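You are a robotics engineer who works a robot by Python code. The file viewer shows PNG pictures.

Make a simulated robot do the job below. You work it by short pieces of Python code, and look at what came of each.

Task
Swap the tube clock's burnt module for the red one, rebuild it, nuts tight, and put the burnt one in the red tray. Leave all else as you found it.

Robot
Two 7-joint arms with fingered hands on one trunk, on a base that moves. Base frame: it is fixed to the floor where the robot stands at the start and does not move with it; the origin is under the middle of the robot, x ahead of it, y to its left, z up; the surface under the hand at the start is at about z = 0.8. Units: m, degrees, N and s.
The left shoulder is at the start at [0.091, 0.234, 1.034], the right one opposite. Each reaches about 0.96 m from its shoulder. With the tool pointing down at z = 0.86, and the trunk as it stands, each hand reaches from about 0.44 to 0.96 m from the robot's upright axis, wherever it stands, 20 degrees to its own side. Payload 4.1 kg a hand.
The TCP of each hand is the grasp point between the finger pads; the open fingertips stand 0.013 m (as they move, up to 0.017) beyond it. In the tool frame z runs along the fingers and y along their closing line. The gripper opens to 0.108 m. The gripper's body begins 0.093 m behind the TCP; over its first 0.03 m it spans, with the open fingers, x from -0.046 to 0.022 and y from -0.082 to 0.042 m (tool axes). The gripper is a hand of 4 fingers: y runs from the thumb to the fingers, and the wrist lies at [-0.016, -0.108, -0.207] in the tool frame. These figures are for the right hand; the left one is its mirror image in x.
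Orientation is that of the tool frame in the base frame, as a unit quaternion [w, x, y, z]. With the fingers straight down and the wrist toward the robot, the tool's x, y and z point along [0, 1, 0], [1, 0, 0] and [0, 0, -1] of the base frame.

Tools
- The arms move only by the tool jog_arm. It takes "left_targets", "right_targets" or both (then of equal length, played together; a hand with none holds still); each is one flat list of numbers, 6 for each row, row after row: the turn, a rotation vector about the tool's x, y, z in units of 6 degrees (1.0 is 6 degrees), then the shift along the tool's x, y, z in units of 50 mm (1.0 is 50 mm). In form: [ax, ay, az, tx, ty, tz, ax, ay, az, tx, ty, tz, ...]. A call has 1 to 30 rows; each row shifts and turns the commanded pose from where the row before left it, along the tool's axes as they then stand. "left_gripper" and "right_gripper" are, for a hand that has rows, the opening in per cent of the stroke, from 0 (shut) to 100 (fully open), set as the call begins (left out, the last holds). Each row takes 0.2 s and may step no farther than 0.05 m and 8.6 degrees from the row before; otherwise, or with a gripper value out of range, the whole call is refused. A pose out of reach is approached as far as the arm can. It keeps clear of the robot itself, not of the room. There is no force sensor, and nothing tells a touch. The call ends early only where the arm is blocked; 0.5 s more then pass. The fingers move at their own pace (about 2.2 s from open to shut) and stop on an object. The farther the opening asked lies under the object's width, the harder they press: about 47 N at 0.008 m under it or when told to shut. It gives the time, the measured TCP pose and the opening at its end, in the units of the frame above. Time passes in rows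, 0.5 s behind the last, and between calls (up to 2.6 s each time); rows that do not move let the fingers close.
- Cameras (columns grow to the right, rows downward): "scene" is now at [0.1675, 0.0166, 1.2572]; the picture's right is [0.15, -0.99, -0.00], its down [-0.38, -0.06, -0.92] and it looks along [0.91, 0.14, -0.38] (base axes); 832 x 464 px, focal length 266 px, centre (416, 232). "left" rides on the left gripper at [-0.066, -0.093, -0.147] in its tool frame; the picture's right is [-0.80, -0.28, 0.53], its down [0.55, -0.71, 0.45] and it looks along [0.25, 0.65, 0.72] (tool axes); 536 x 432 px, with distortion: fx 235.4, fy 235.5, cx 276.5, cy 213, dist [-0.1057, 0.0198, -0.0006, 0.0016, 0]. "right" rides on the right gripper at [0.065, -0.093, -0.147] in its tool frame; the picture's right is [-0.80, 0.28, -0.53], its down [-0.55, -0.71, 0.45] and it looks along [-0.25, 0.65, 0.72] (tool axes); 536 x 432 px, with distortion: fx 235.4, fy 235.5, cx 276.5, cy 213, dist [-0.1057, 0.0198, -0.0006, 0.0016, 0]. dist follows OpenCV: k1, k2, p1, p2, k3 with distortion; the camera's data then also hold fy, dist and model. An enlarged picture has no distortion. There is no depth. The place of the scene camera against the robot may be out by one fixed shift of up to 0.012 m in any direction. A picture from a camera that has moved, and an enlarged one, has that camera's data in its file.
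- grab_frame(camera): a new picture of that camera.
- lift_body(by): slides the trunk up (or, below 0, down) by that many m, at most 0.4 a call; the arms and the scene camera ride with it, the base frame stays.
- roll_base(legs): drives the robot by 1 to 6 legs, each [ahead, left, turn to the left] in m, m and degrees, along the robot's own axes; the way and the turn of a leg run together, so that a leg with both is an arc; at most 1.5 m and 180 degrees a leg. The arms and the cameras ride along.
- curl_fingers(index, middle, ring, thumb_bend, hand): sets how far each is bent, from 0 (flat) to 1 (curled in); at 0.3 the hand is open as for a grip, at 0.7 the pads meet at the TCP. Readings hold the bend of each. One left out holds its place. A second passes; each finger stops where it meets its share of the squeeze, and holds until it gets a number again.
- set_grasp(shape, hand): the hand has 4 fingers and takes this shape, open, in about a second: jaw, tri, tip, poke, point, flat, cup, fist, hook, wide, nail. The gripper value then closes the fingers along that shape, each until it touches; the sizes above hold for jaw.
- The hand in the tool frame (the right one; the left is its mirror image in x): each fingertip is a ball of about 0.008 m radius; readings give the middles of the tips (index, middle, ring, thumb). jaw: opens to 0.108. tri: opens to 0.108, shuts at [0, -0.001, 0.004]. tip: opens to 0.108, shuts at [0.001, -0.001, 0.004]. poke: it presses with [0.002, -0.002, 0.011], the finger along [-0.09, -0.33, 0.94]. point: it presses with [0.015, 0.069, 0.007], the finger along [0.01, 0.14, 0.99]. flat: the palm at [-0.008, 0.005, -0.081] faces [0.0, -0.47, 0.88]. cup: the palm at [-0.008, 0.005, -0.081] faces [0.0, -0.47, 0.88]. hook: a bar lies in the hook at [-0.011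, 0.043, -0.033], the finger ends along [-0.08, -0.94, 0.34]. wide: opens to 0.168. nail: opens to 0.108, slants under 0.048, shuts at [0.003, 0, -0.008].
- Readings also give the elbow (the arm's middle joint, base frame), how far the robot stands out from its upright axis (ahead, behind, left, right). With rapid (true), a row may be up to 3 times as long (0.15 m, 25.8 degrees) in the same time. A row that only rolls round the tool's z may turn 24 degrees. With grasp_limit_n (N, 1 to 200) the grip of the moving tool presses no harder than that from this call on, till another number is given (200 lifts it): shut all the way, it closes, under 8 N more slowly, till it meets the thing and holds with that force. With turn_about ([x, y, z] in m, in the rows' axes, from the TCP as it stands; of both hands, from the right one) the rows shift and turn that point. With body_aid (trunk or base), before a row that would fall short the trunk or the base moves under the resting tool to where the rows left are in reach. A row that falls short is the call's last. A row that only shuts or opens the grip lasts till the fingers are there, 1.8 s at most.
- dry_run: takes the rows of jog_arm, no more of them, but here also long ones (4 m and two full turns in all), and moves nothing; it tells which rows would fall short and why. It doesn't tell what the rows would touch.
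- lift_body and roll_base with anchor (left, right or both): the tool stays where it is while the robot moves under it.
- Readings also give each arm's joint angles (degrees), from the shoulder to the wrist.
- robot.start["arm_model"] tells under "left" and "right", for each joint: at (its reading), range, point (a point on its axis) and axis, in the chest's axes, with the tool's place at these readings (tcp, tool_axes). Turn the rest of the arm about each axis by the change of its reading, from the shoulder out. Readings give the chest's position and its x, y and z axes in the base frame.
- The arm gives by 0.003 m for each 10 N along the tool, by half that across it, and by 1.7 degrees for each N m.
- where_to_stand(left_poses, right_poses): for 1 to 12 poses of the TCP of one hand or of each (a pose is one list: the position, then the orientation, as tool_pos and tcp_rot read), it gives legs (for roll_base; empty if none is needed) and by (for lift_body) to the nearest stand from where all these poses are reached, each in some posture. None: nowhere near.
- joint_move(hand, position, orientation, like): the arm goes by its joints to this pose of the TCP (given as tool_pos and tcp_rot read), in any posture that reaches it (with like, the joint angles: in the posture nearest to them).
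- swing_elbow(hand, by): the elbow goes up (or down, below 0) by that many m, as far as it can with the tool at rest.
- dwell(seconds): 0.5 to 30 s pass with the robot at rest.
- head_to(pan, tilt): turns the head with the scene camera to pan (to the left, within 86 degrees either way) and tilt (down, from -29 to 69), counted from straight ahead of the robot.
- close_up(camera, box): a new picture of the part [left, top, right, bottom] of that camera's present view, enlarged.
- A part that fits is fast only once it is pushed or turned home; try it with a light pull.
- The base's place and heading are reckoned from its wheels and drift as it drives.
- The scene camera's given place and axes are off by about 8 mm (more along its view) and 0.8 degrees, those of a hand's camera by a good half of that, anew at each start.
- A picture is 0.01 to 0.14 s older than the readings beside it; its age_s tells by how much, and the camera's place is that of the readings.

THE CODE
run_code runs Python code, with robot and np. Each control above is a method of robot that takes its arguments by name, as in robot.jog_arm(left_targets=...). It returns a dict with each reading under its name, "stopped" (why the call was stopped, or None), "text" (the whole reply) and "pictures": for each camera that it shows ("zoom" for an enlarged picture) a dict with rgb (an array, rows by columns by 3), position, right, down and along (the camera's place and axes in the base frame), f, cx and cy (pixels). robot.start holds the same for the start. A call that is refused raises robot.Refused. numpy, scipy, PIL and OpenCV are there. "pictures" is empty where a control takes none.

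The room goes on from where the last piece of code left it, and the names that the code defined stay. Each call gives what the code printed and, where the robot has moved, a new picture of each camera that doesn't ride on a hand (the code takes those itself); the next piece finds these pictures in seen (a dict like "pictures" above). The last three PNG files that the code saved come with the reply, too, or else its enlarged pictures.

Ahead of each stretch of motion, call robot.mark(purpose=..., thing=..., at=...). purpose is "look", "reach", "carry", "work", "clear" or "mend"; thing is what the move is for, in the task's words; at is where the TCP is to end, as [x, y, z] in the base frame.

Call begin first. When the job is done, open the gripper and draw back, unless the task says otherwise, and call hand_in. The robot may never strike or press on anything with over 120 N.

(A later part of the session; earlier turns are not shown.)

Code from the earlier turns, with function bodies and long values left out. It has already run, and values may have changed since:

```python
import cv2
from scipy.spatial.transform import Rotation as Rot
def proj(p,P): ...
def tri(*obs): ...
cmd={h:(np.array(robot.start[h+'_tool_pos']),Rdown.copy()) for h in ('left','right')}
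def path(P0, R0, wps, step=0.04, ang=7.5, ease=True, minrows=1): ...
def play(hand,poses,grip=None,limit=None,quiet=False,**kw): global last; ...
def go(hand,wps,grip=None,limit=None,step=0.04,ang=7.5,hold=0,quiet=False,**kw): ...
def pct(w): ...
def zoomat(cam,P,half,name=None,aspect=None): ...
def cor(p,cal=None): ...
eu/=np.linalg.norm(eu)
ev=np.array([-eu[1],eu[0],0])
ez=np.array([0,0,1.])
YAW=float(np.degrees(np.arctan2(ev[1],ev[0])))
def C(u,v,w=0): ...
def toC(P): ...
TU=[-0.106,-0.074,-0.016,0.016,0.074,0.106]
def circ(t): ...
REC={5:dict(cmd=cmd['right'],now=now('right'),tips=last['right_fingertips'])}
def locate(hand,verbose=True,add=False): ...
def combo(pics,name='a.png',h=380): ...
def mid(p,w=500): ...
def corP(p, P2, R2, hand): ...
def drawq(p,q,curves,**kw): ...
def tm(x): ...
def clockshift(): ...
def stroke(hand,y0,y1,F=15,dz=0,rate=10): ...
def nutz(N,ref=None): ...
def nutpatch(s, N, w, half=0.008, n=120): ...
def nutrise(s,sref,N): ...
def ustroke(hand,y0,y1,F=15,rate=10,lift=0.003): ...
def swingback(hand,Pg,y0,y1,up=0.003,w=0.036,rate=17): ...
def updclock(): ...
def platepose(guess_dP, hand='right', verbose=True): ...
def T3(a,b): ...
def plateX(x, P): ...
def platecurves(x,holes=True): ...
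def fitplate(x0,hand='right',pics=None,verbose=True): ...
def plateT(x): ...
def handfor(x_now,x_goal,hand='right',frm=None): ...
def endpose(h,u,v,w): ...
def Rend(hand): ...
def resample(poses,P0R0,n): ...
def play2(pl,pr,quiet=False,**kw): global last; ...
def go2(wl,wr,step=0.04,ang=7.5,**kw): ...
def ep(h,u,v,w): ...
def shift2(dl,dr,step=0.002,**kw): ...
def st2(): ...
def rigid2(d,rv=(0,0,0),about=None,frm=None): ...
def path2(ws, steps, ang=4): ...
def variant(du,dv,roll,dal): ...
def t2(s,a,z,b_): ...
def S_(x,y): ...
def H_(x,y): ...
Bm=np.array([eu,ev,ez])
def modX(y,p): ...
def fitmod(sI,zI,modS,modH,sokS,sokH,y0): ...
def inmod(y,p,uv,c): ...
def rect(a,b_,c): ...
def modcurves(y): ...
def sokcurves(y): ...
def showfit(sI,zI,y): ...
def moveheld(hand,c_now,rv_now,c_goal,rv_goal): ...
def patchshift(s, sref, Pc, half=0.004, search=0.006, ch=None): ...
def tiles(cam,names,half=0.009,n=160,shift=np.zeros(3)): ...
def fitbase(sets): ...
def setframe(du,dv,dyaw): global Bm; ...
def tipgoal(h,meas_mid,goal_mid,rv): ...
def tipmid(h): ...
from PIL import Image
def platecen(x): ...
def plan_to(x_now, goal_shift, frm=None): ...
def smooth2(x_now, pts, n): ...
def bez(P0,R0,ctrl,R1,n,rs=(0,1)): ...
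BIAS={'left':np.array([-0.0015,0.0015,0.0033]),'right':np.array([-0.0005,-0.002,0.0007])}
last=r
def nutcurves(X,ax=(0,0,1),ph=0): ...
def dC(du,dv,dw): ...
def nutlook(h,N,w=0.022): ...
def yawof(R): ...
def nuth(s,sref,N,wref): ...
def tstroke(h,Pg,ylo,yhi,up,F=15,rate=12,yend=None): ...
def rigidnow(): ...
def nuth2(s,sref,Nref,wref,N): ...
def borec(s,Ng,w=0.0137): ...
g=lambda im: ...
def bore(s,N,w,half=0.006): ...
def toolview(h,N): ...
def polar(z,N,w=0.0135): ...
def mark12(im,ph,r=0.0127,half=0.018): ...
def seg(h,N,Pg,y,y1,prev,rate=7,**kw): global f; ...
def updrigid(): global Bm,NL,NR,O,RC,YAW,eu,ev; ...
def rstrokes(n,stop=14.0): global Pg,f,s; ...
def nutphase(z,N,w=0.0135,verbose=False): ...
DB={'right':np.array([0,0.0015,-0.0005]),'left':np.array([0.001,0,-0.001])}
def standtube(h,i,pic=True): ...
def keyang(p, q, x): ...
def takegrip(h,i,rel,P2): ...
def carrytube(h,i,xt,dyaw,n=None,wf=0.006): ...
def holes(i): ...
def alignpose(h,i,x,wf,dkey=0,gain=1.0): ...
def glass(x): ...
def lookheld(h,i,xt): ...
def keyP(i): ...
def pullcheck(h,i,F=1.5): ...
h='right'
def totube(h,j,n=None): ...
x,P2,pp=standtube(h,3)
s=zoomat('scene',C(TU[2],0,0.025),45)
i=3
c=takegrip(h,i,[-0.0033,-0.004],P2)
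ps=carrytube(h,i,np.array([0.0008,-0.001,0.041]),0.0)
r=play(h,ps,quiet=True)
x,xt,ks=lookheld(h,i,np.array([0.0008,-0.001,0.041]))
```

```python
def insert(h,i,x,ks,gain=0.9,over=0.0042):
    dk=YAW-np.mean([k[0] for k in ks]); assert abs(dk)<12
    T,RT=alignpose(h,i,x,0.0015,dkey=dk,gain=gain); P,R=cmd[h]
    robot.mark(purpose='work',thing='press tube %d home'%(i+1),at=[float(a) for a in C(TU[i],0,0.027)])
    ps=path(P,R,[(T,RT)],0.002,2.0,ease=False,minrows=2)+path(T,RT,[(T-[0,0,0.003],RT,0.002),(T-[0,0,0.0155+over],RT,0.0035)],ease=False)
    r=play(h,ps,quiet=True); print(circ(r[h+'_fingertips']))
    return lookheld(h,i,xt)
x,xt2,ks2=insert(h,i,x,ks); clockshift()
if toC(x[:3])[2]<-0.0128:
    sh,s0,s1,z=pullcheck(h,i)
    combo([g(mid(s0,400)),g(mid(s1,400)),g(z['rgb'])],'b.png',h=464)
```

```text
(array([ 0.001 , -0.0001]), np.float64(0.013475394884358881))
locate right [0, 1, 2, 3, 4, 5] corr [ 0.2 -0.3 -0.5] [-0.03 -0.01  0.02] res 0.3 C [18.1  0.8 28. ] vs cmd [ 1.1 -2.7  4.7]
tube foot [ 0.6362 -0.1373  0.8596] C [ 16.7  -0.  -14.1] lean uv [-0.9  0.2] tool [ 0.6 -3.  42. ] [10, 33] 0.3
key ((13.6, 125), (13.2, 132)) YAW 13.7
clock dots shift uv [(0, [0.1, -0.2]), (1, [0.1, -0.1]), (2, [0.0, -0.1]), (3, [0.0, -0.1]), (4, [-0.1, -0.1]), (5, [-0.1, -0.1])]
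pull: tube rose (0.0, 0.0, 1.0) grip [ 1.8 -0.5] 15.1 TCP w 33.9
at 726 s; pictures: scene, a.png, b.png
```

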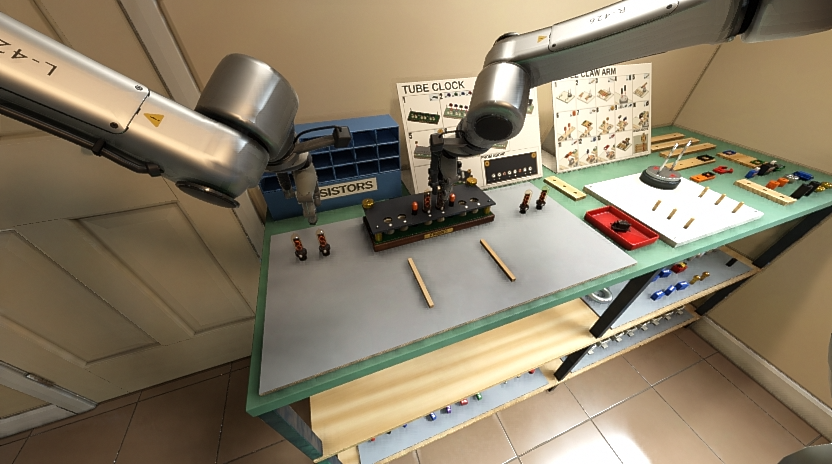

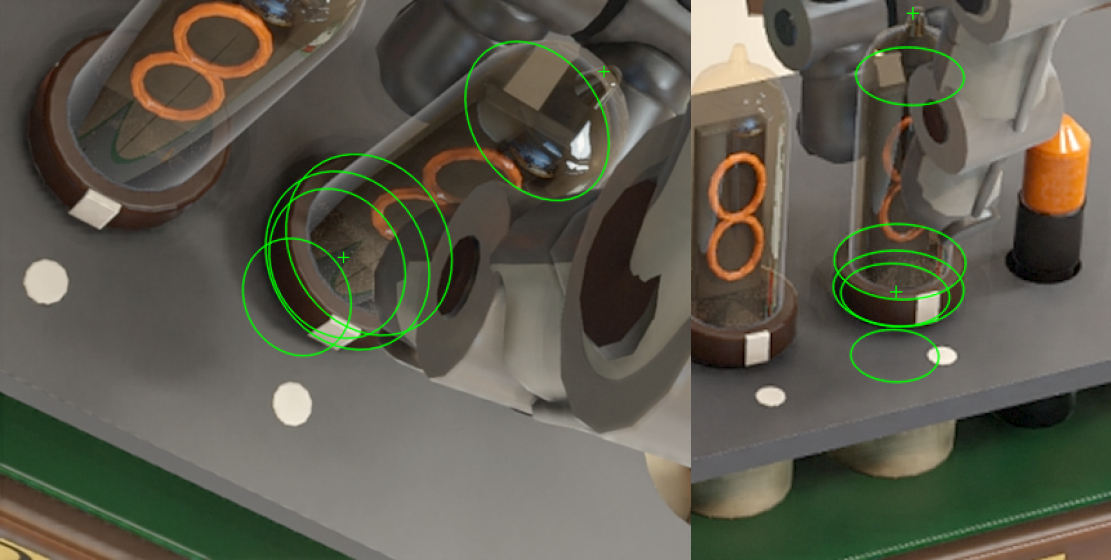

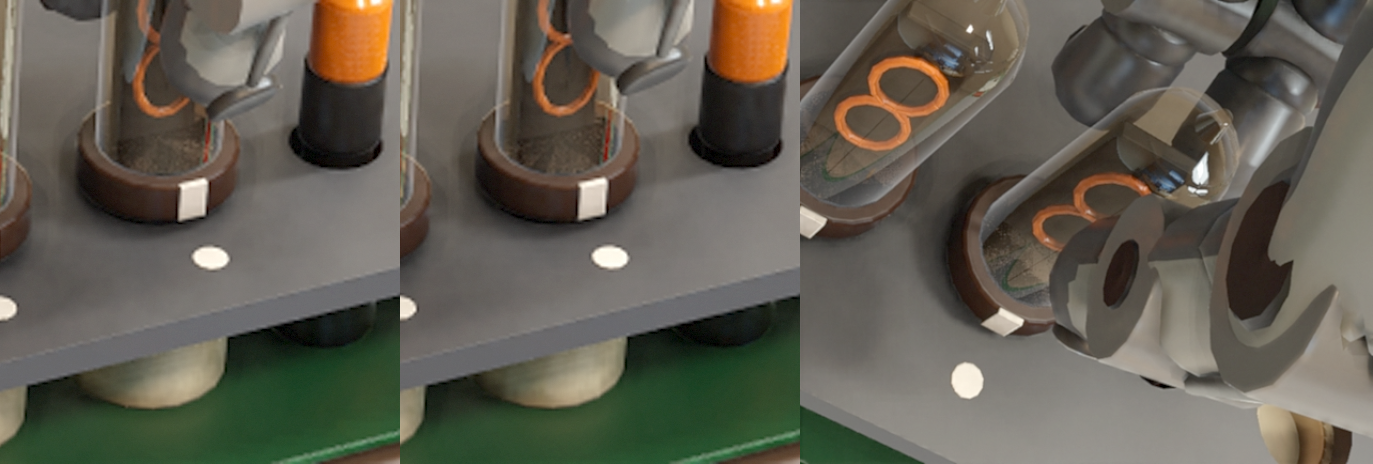

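```python
i=4; DB['right']=np.array([-0.003,0.001,0])
ps=totube(h,i)
robot.mark(purpose='reach',thing='tube 5',at=[float(a) for a in REC[i]['park'][0]])
play(h,ps,grip=pct(0.035),limit=20,quiet=True)
x,P2,pp=standtube(h,i); print('key',keyang(pp[2],pp[3],x))
```

```text
[[15, 0, 33], [15, 0, 33], [15, 0, 44], [18, 0, 67], [36, -2, 89], [64, -5, 96], [93, -8, 96], [121, -12, 94], [149, -15, 89], [177, -18, 82], [205, -21, 72], [226, -24, 61], [238, -25, 49], [240, -25, 40]]
tube 4 foot [ 0.6655 -0.3619  0.8172] vs park cmd [-2.3 -0.5 -0.9] rel TCP [  0.7   2.7 -98.6] TCP-cmd [ 0.  -4.3  1.9] [24, 74] 0.28
key (-2.4, 143)
at 730 s; pictures: scene, a.png
```

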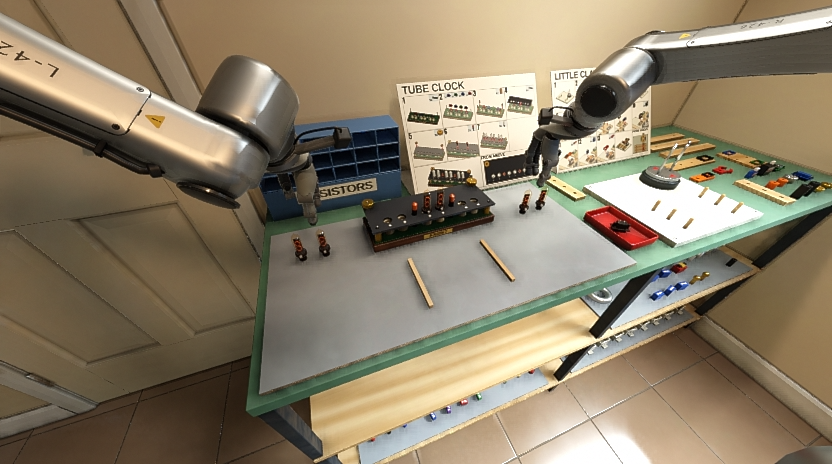

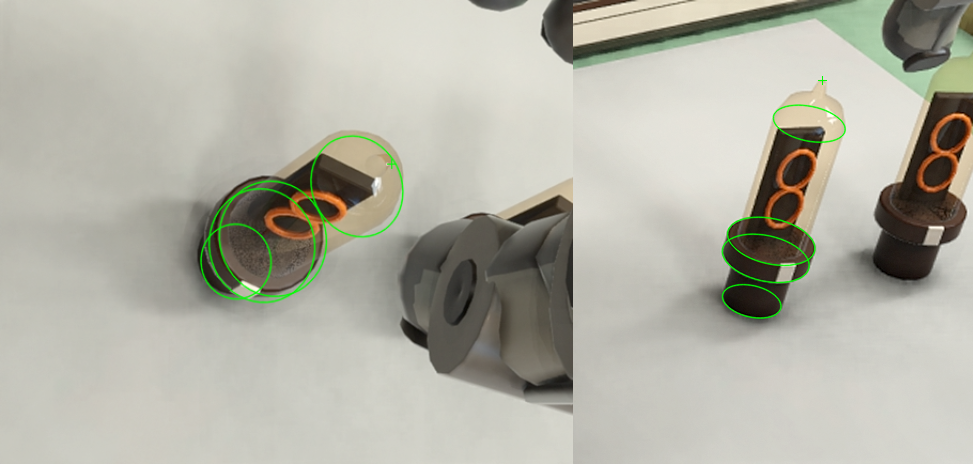

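```python
c=takegrip(h,i,[0.0,0.0024],P2)
assert 0.0128<c[1]<0.016
BIAS['right']=np.array([0.0,-0.0026,0.001])
ps=carrytube(h,i,np.array([0.0008,-0.002,0.0418]),-4.5,wf=0.0055)
robot.mark(purpose='carry',thing='tube 5',at=[float(a) for a in C(TU[i],0,0.027)])
r=play(h,ps,quiet=True); print(circ(r[h+'_fingertips']))
x,xt,ks=lookheld(h,i,np.array([0.0008,-0.002,0.0418]))
```

```text
grip [-0.5 -0.2] 13.9 [[0.0095, 0.0094, 0.0053], [-0.0105, 0.0093, 0.0036], [-0.0274, -0.0071, -0.0615], [-0.0007, -0.0141, 0.0027]] [0.665, -0.3618, 0.8581]
[[239, -27, -46], [239, -27, -25], [236, -27, 2], [228, -26, 28], [210, -25, 49], [186, -23, 60], [160, -20, 66], [133, -17, 67], [107, -12, 63], [84, -6, 50], [75, -1, 30], [74, 0, 14], [74, 0, 5]]
(array([ 0.0005, -0.0006]), np.float64(0.013509584339283492))
locate right [0, 1, 2, 3, 4, 5] corr [ 0.6 -1.  -0.6] [ 0.03 -0.   -0.07] res 0.4 C [76.   4.1 46. ] vs cmd [ 2.3 -3.1 -0.3]
tube foot [ 0.652  -0.1934  0.8775] C [75.   2.   3.9] lean uv [0.1 2.1] tool [ 0.8 -2.3 42.2] [38, 72] 0.47
key ((20.8, 173), (18.5, 157)) YAW 13.7
at 736 s; pictures: scene, a.png
```

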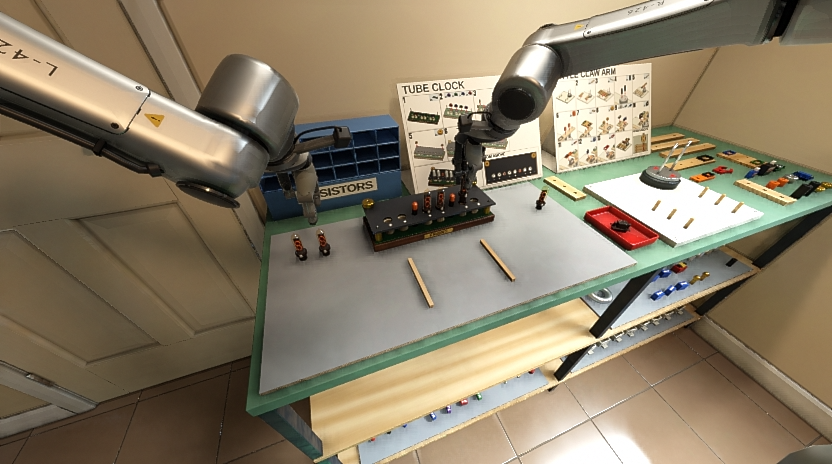

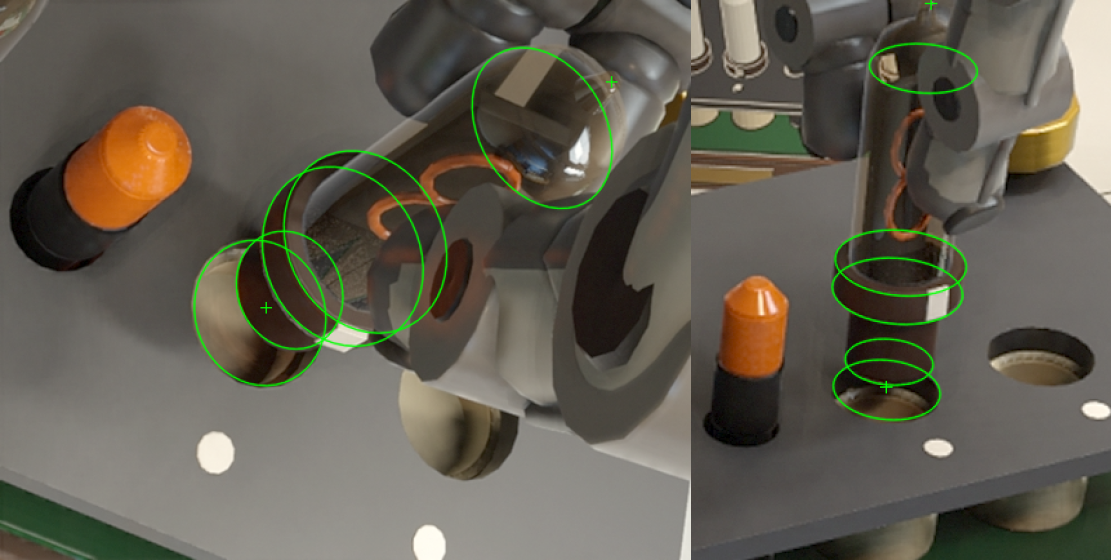

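```python
T,RT=alignpose(h,i,x,0.0018,dkey=YAW-np.mean([k[0] for k in ks]),gain=0.9)
play(h,path(*cmd[h],[(T,RT)],0.002,3.0,ease=False,minrows=2),quiet=True)
x,xt,ks=lookheld(h,i,xt)
```

```text
locate right [1, 2, 3, 4, 5] corr [0.7 0.1 0.3] [ 0.02 -0.   -0.  ] res 0.4 C [74.  -0.4 45.5] vs cmd [ 1.4 -2.7  1.3]
tube foot [ 0.6486 -0.1924  0.8775] C [73.2 -1.   3.8] lean uv [-0.5  0.1] tool [ 0.5 -2.1 41.6] [41, 71] 0.52
key ((15.3, 184), (13.6, 151)) YAW 13.7
at 737 s; pictures: scene, a.png
```

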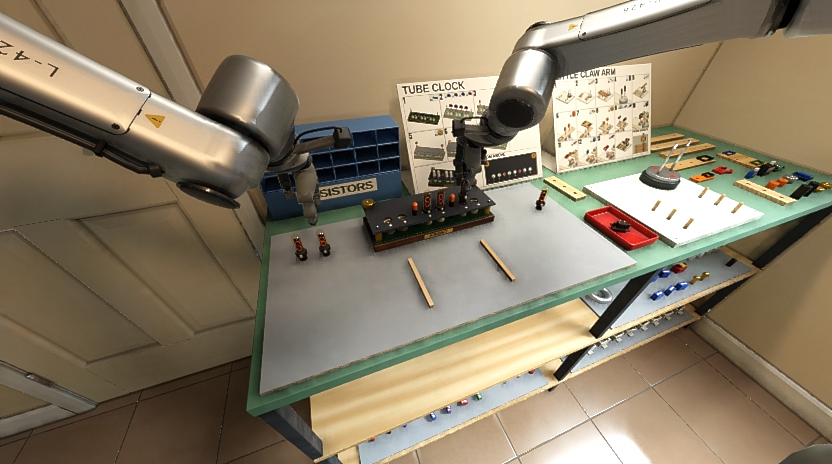

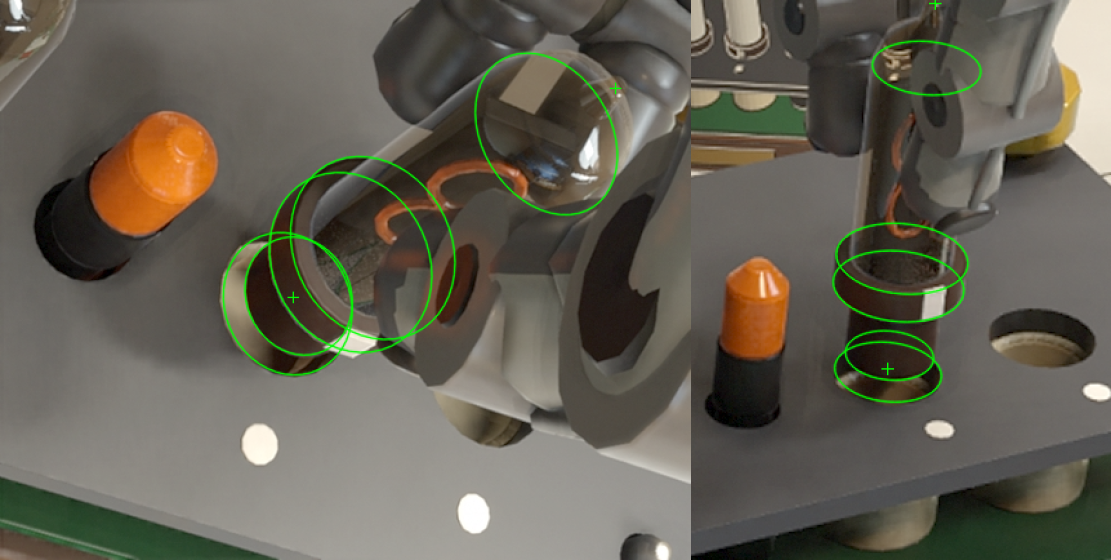

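```python
x,xt2,ks2=insert(h,i,x,ks,gain=0.5); clockshift()
if toC(x[:3])[2]<-0.0128:
    sh,s0,s1,z=pullcheck(h,i)
    combo([g(mid(s0,400)),g(mid(s1,400)),g(z['rgb'])],'b.png',h=464)
```

```text
(array([0.0023, 0.0022]), np.float64(0.013357432281540573))
locate right [1, 2, 3, 4, 5] corr [ 0.1 -0.3 -0.2] [ 0.   -0.    0.05] res 0.3 C [76.1  0.8 33. ] vs cmd [ 2.2 -3.9 10.8]
tube foot [ 0.6505 -0.1925  0.8688] C [73.7  0.7 -4.9] lean uv [-5.2 -3.8] tool [ 2.1 -2.2 37.9] [44, 45] 0.94
key ((14.6, 146), (13.8, 143)) YAW 13.7
clock dots shift uv [(0, [-0.0, -0.2]), (1, [-0.0, -0.2]), (2, [-0.1, -0.2]), (3, [-0.2, -0.1]), (4, [-0.2, -0.1]), (5, [-0.2, -0.1])]
at 740 s; pictures: scene, a.png
```

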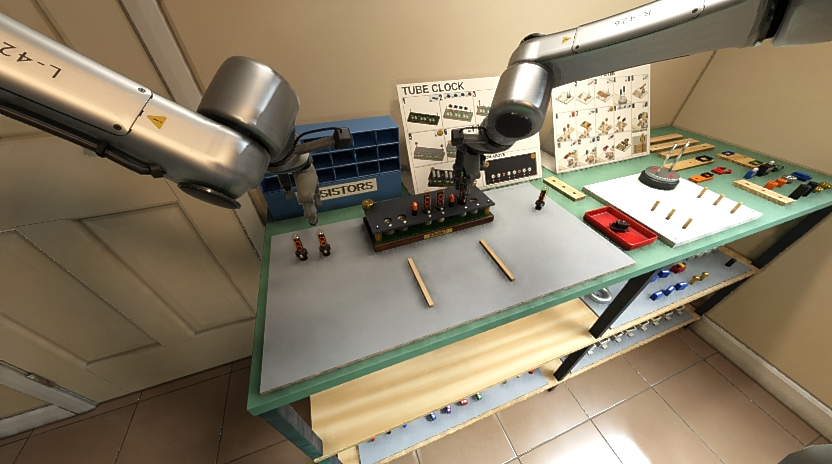

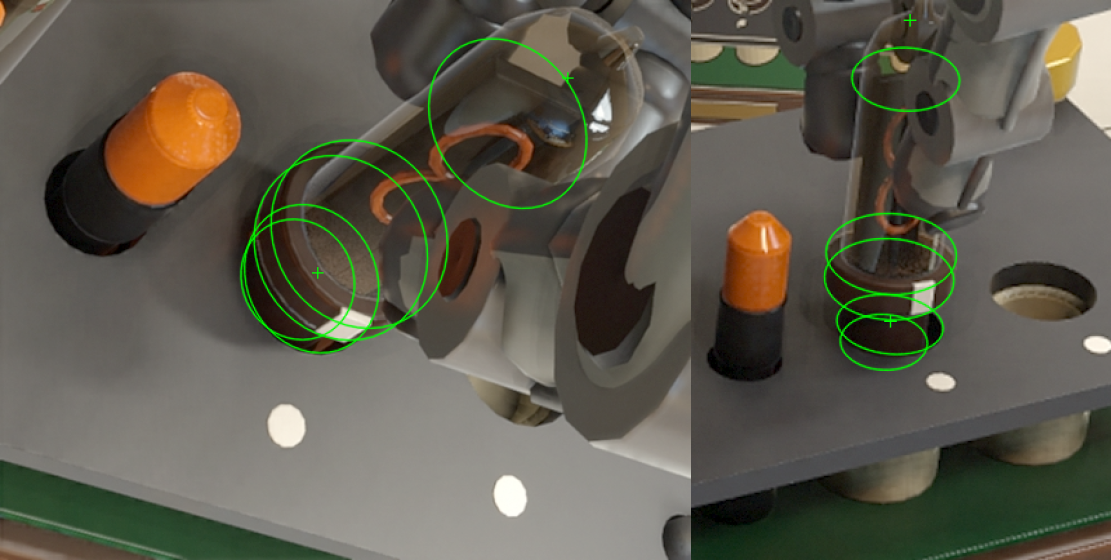

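```python
P2,R2=locate(h)
def twoview(h,i,wc=0.028,ha=62,hs=52):
    P2,R2=locate(h,verbose=False); a=zoomat(h,C(TU[i],0,wc),ha); s=zoomat('scene',C(TU[i],0,wc),hs); return a,corP(a,P2,R2,h),s,cor(s)
a,qa,s,qs=twoview(h,i,0.034)
def show2(a,qa,s,qs,cv,name='a.png'):
    A=drawq(a,qa,cv,gain=1.6,scale=2); S=drawq(s,qs,cv,crop=(266,0,566,464),gain=1.7,scale=2)
    Image.fromarray(np.hstack([np.pad(A,((0,S.shape[0]-A.shape[0]),(0,0),(0,0))),S])).save(name)
show2(a,qa,s,qs,holes(i))
```

```text
locate right [1, 2, 3, 4, 5] corr [ 0.1 -0.3 -0.2] [ 0.   -0.    0.05] res 0.3 C [76.1  0.8 33. ] vs cmd [ 2.2 -3.9 10.8]
at 740 s; pictures: a.png
```

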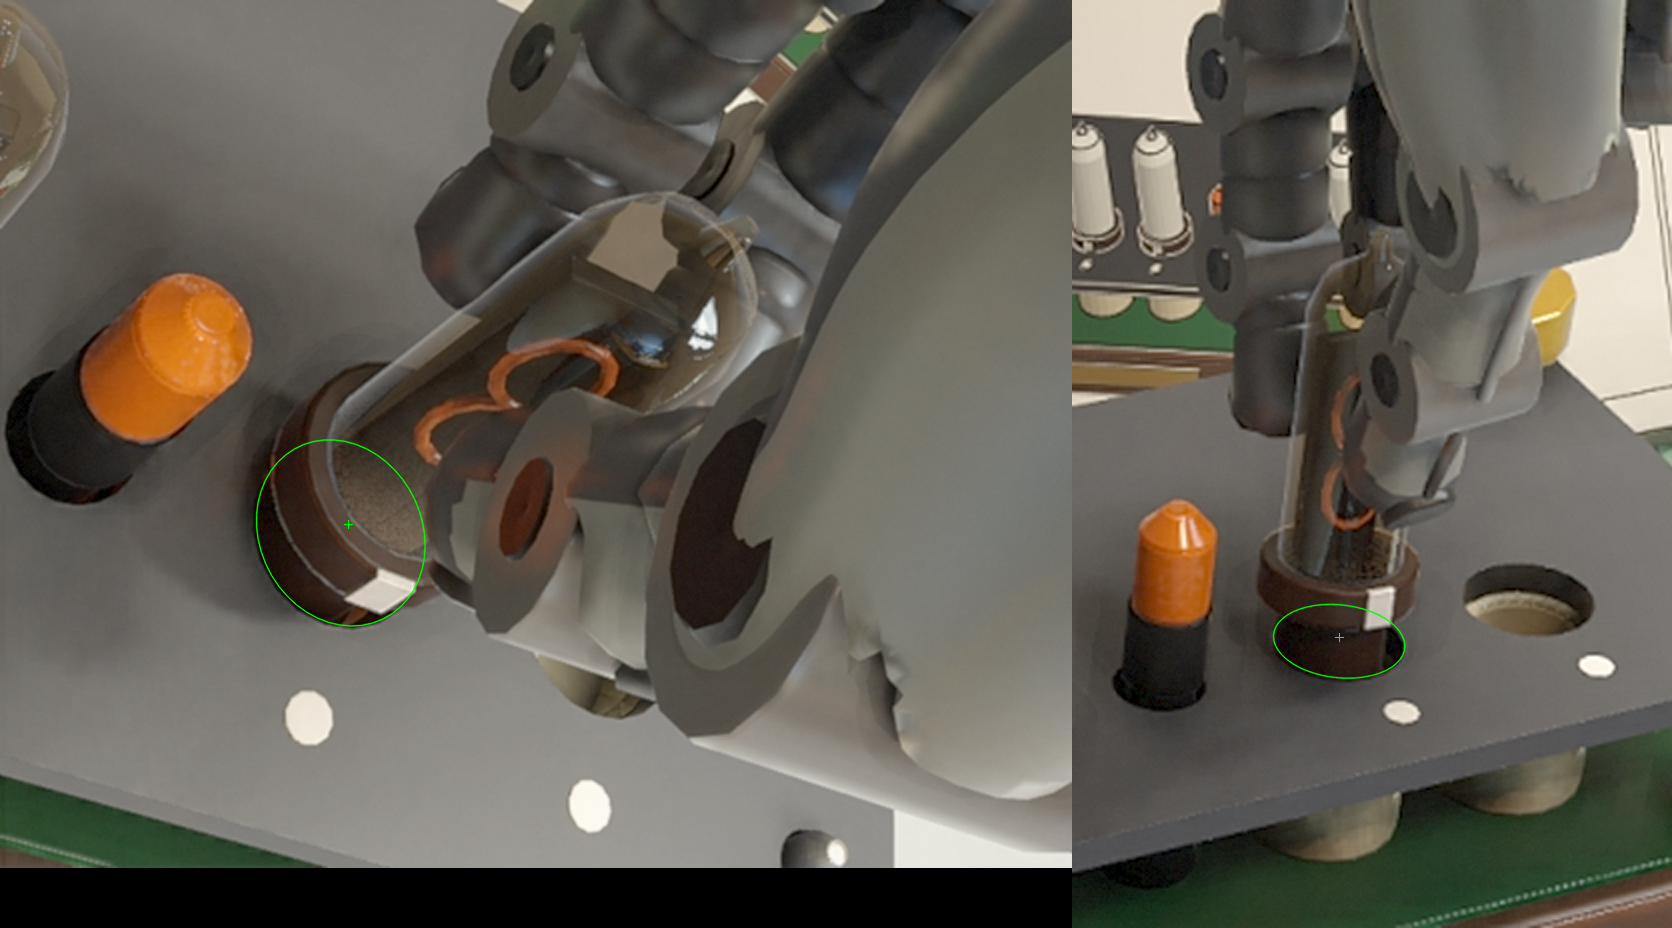

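```python
def axis2(qa,qs,tipa,tips_,keya,keys,kyaw=None):
    T,r1=tri((qa,*tipa),(qs,*tips_)); K,r2=tri((qa,*keya),(qs,*keys))
    ky=np.radians(YAW if kyaw is None else kyaw); fwd=np.array([np.cos(ky),np.sin(ky),0]); c=K+0.0123*fwd
    for _ in range(3):
        ax=(T-c)/np.linalg.norm(T-c); d=fwd-(fwd@ax)*ax; c=K+0.0123*d/np.linalg.norm(d)
    foot=c-0.018*ax
    print('tip',np.round(toC(T)*1000,1),r1,'key',np.round(toC(K)*1000,1),r2,'len',round(np.linalg.norm(T-foot)*1000,1),'foot',np.round(toC(foot)*1000,1),'lean',np.round(np.degrees([ax@eu,ax@ev]),1))
    return np.r_[foot,ax[0]/ax[2],ax[1]/ax[2]]
x=axis2(qa,qs,(373.5,112),(422,115),(190.5,295.5),(420,304))
show2(a,qa,s,qs,holes(i)+tm(x)+glass(x))
print(np.round((x[:3]-P2)@R2*1000,1), np.round(Bm@R2,3))
```

```text
tip [75.8  5.5 63.3] [0.0, 0.0] key [ 73.  -11.   12.3] [0.0, 0.0] len 70.3 foot [71.9 -0.3 -6.6] lean [3.2 4.7]
[ 3.7 -3.6 39.6] [[-0.982  0.19   0.002]
 [ 0.19   0.981  0.044]
 [ 0.006  0.044 -0.999]]
at 740 s; pictures: a.png
```

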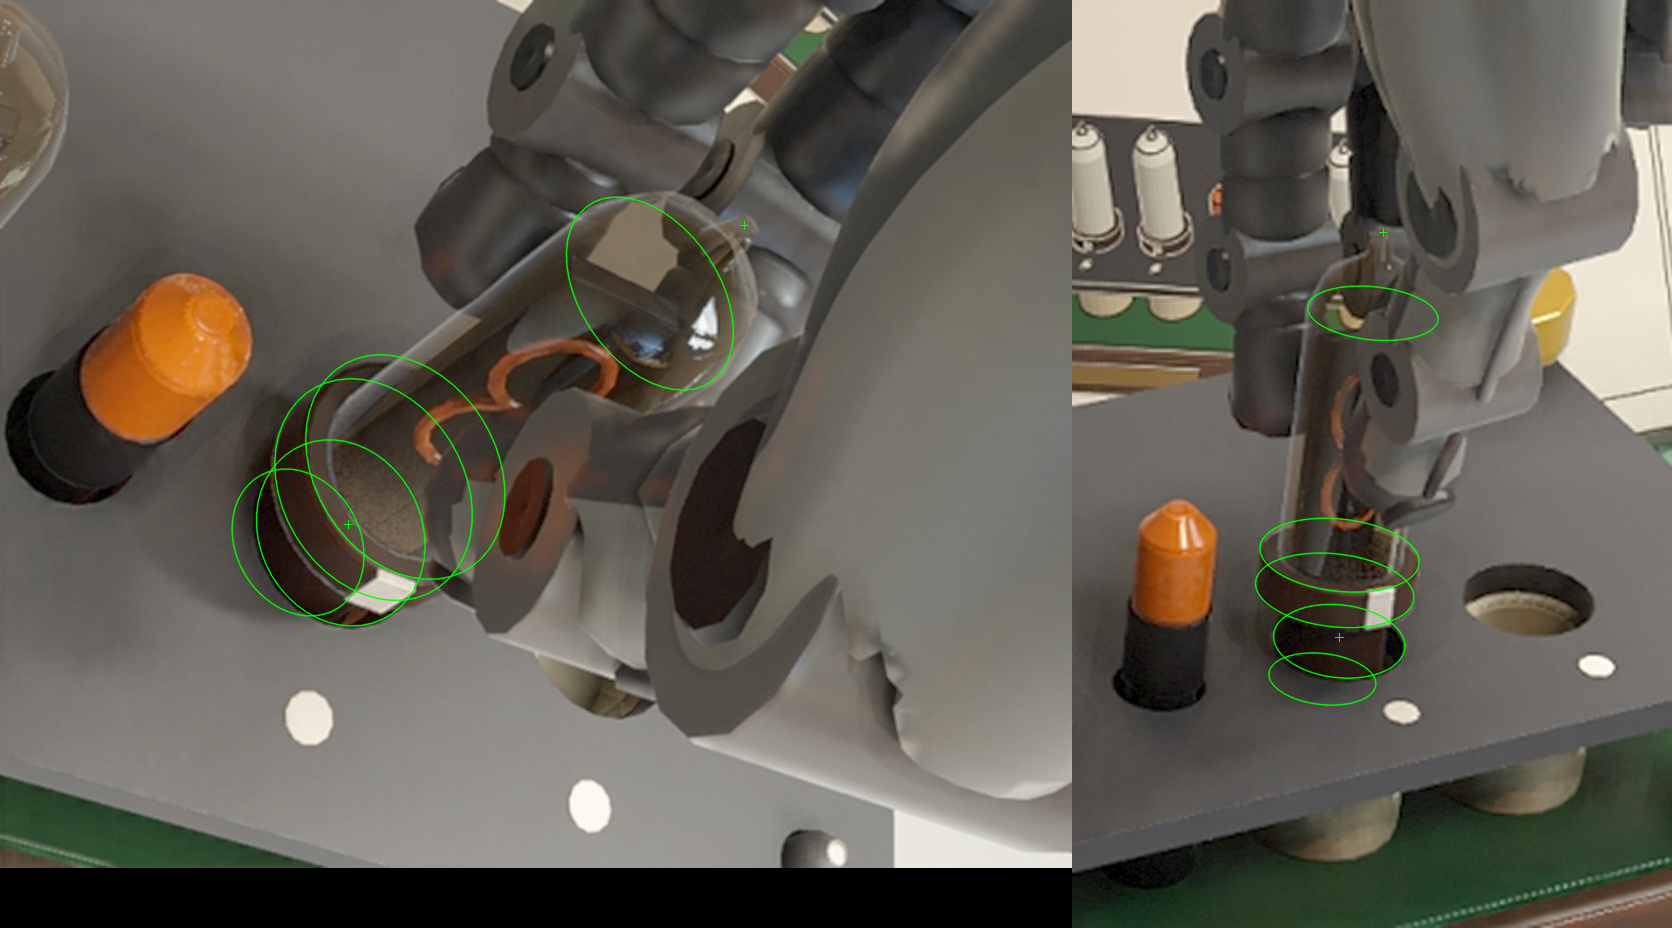

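```python
P,R=cmd[h]
robot.mark(purpose='mend',thing='tube 5, off the socket rim',at=[float(a) for a in P+[0,0,0.012]])
r=go(h,[(P+dC(0.3,0.3,11.5),R)],step=0.004,quiet=True); print(circ(r[h+'_fingertips']))
P2,R2=locate(h)
a,qa,s,qs=twoview(h,i,0.034); show2(a,qa,s,qs,holes(i))
```

```text
(array([0.0033, 0.0027]), np.float64(0.013925665526923044))
locate right [1, 2, 3, 4, 5] corr [-0.1  0.3  0.1] [-0.06 -0.01  0.08] res 0.4 C [76.  -0.7 34.9] vs cmd [ 0.3 -4.   1.2]
at 741 s; pictures: scene, a.png
```

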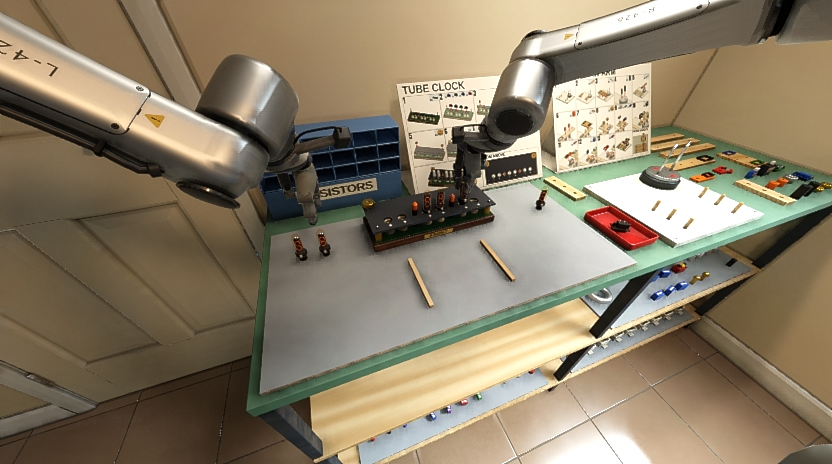

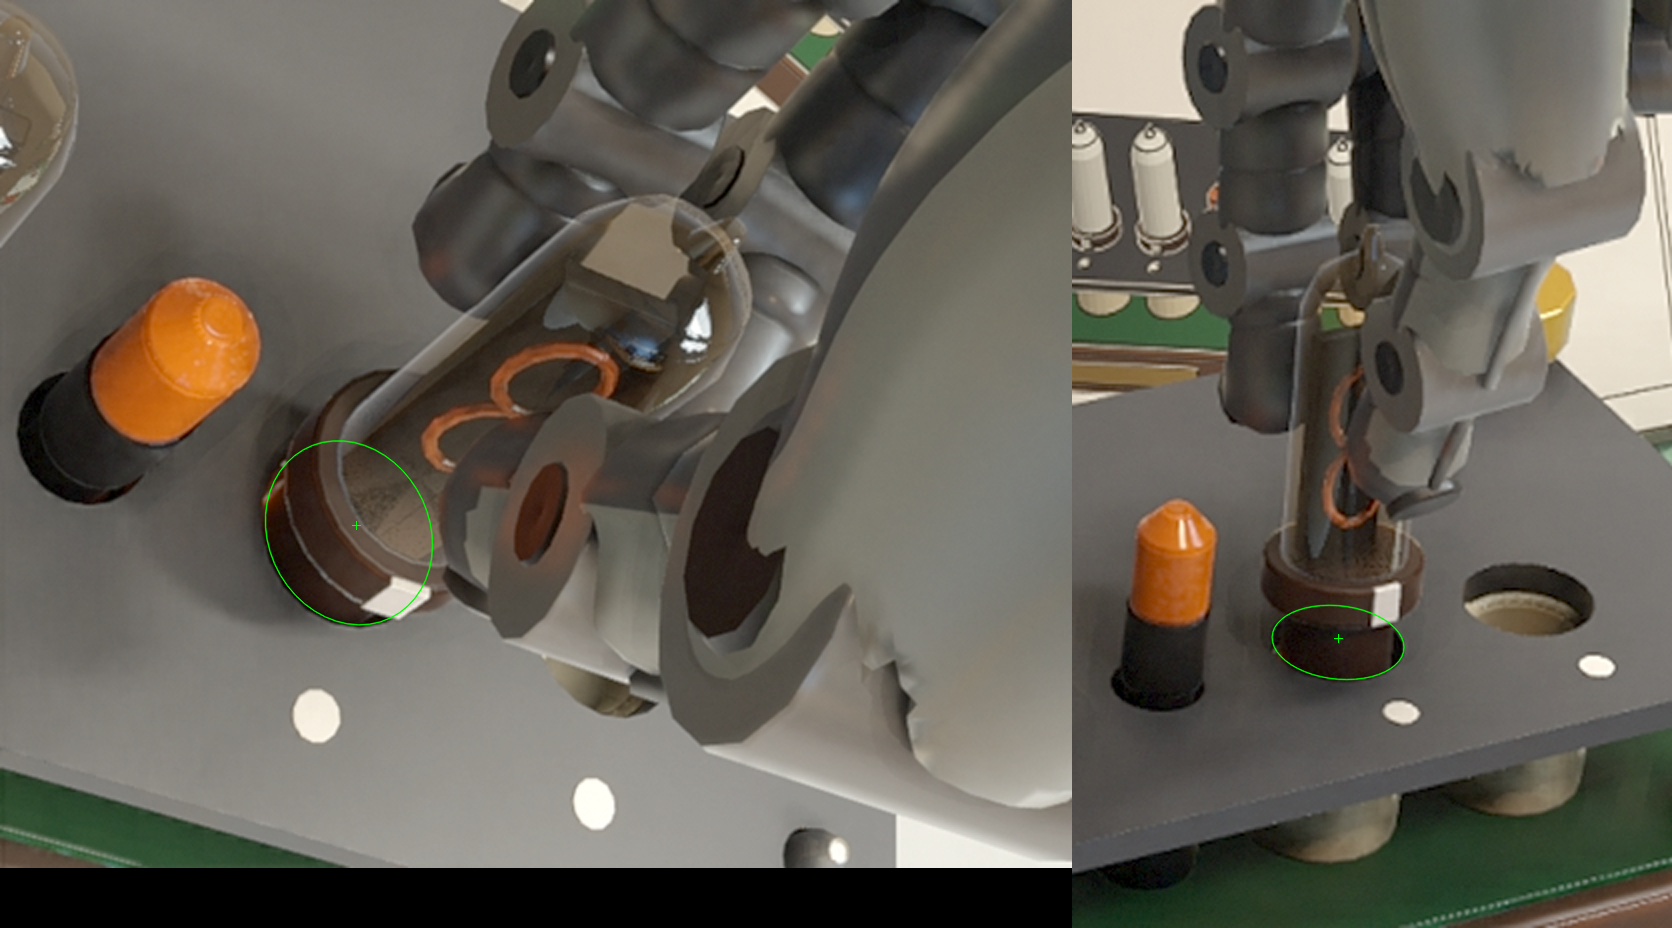

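```python
def keyblob(p,q,X,rad=0.005):
    uv=proj(q,X); k=q['f']/((X-q['position'])@q['along']); r=int(rad*k)+3
    x0,y0=max(0,int(uv[0])-r),max(0,int(uv[1])-r); s_=p['rgb'].min(2)[y0:int(uv[1])+r,x0:int(uv[0])+r].astype(float)
    t=0.72*np.percentile(s_,98); n,lab,st,cen=cv2.connectedComponentsWithStats((s_>t).astype(np.uint8))
    j=1+np.argmax(st[1:,4]/(1+np.linalg.norm(cen[1:]+[x0,y0]-uv,axis=1)/r)); return cen[j]+[x0,y0]+0.5
def keytri(h,X):
    P2,R2=locate(h,verbose=False); a=zoomat(h,X,44); s=zoomat('scene',X,30); qa=corP(a,P2,R2,h); qs=cor(s)
    K,res=tri((qa,*keyblob(a,qa,X)),(qs,*keyblob(s,qs,X))); return K,res
for j in (2,3):
    K,res=keytri(h,C(TU[j],-0.0125,0.004)); print('seated',j,np.round(toC(K)*1000,1),res)
K,res=keytri(h,C(TU[i],-0.012,0.013)); print('held',np.round(toC(K)*1000,1),res)
x=axis2(qa,qs,(367.5,113.5),(418.5,112.5),(198.5,298.5),(423,302))
show2(a,qa,s,qs,holes(i)+tm(x)+glass(x))
```

```text
seated 2 [-15.4 -11.    4.4] [0.0003, 0.0003]
seated 3 [ 16.8 -10.8   4. ] [0.0001, 0.0001]
held [ 73.6 -12.   13.7] [0.0001, 0.0001]
tip [73.2  3.5 65.6] [0.0002, 0.0002] key [ 73.4 -11.9  13.6] [0.0, 0.0] len 70.8 foot [73.5 -0.7 -5.1] lean [-0.3  3.4]
at 741 s; pictures: a.png
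```

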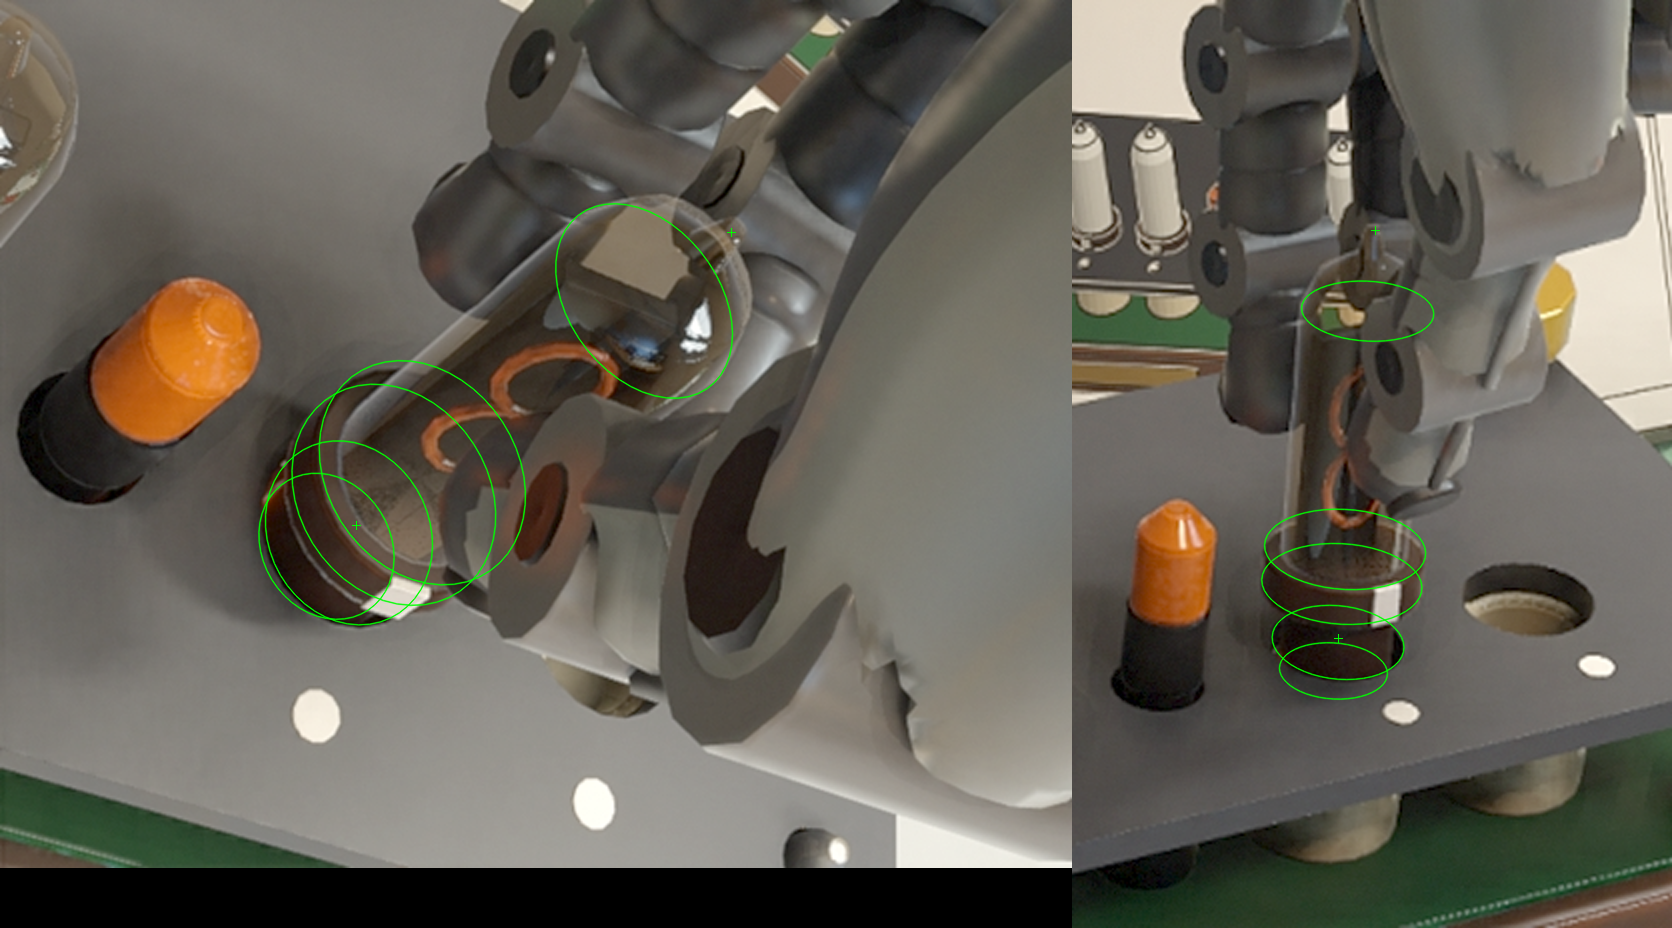

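```python
def xfrom(u,v,w,lu,lv):
    a_=np.tan(np.radians(lu))*eu+np.tan(np.radians(lv))*ev; return np.r_[C(u/1000,v/1000,w/1000),a_[:2]]
def alignpose(h,i,x,wf,dkey=0,gain=1.0,off=(0,0)):
    ax=np.array([x[3]*gain,x[4]*gain,1.]); ax/=np.linalg.norm(ax); k=np.cross(ax,ez)
    dR=Rot.from_rotvec([0,0,np.radians(dkey)]).as_matrix()@Rot.from_rotvec(k).as_matrix()
    P,R=cmd[h]; foot=x[:3]-BIAS[h]; T=C(TU[i]+off[0],off[1],wf)-BIAS[h]
    return T+dR@(P-foot),dR@R
x=xfrom(73.0,-2.2,-4.6,0.3,4.6)
T,RT=alignpose(h,i,x,-0.0046,off=(0.0002,0.0002))
play(h,path(*cmd[h],[(T,RT)],0.002,2.0,ease=False,minrows=2),quiet=True); print(circ(last[h+'_fingertips']))
K,res=keytri(h,C(TU[i],-0.011,0.013)); print('held key',np.round(toC(K)*1000,1),res)
a,qa,s,qs=twoview(h,i,0.034); xi=xfrom(74,0,toC(K)[2]*1000-18.2,0,0); show2(a,qa,s,qs,tm(xi)[1:]+glass(xi))
```

```text
(array([0.002 , 0.0019]), np.float64(0.013704435026772035))
held key [ 75.4 -10.1  13.1] [0.0001, 0.0001]
at 742 s; pictures: scene, a.png
```

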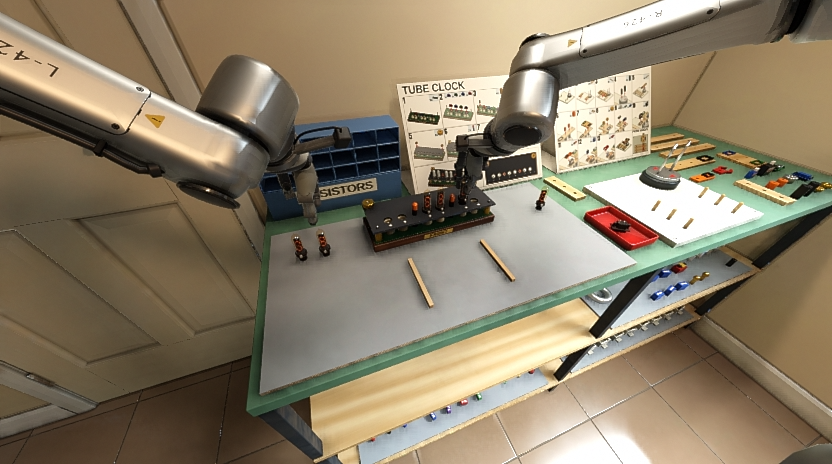

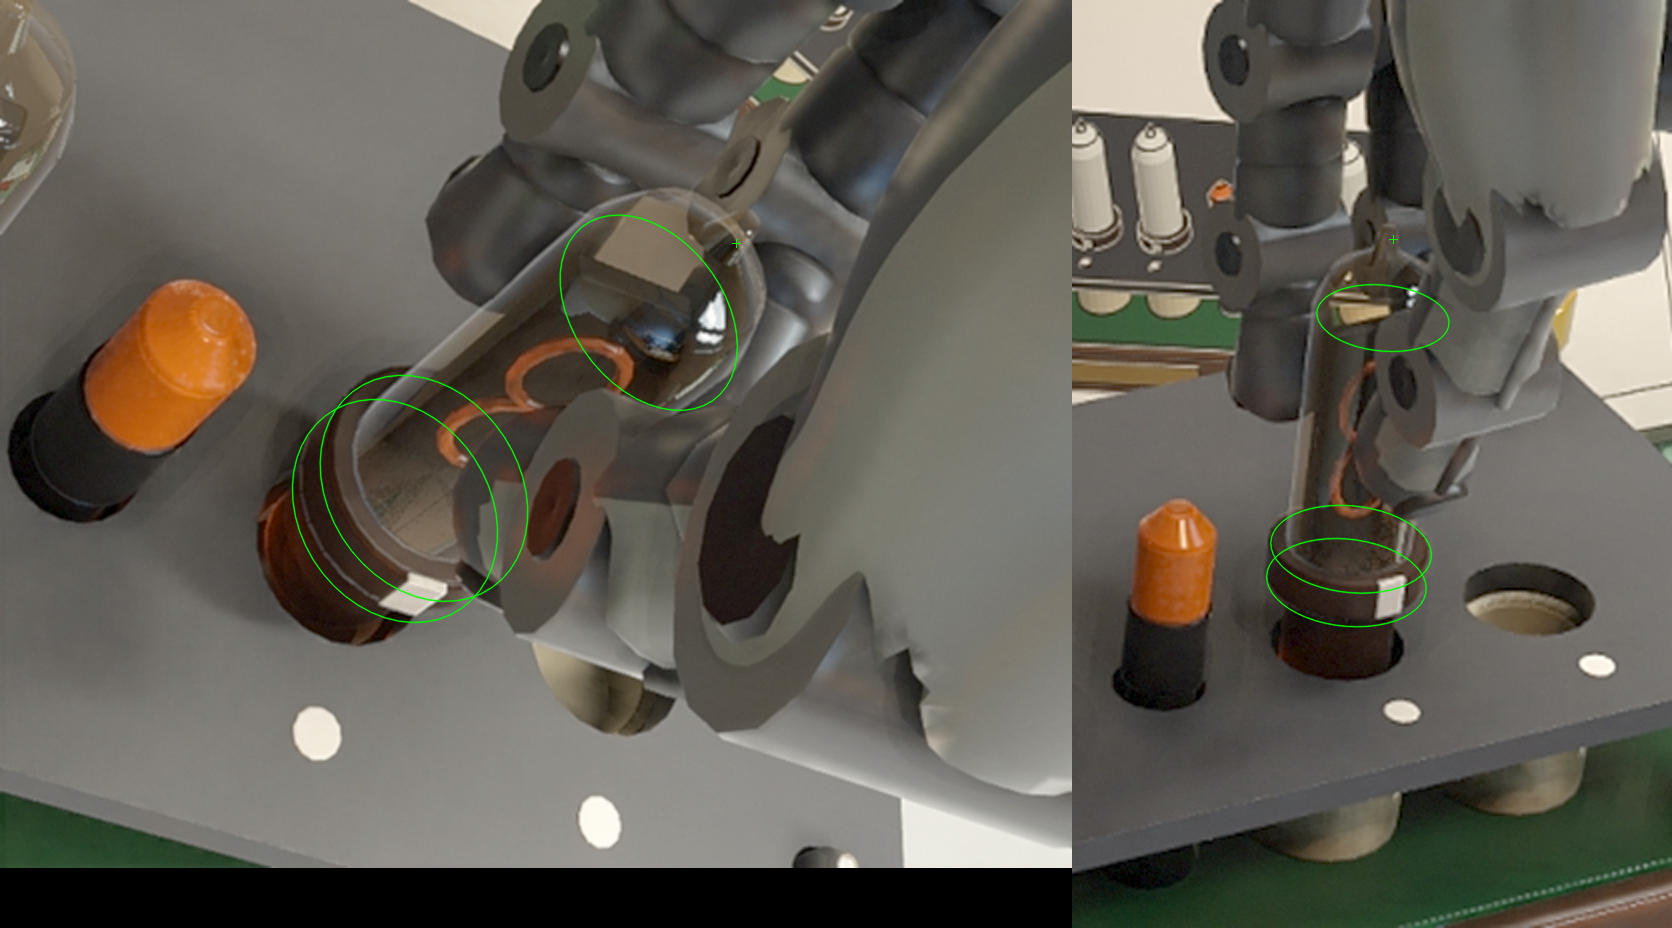

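```python
robot.mark(purpose='work',thing='press tube 5 home',at=[float(a) for a in C(TU[i],0,0.026)])
P,R=cmd[h]; P=P+dC(-0.2,-0.4,0)
go(h,[(P+dC(0,0,-4.5),R)],step=0.002,quiet=True)
K,res=keytri(h,C(TU[i],-0.011,0.009)); print('key',np.round(toC(K)*1000,1),res)
if toC(K)[2]<0.0102:
    go(h,[(P+dC(0,0,-8.9-4.2),R)],step=0.003,quiet=True); print(circ(last[h+'_fingertips']))
    K,res=keytri(h,C(TU[i],-0.011,0.004)); print('key',np.round(toC(K)*1000,1),res); locate(h)
a,qa,s,qs=twoview(h,i,0.028); xi=xfrom(74,0,-14,0,0); show2(a,qa,s,qs,tm(xi)[1:]+glass(xi))
```

```text
key [ 75.7 -11.    8.6] [0.0001, 0.0001]
(array([0.0018, 0.0026]), np.float64(0.013684636817095197))
key [ 74.7 -10.7   4.4] [0.0001, 0.0001]
locate right [1, 2, 3, 4, 5] corr [ 0.5  0.7 -0.3] [0.06 0.01 0.02] res 0.5 C [76.5 -1.1 26.3] vs cmd [ 0.9 -3.5  5.7]
at 745 s; pictures: scene, a.png
```

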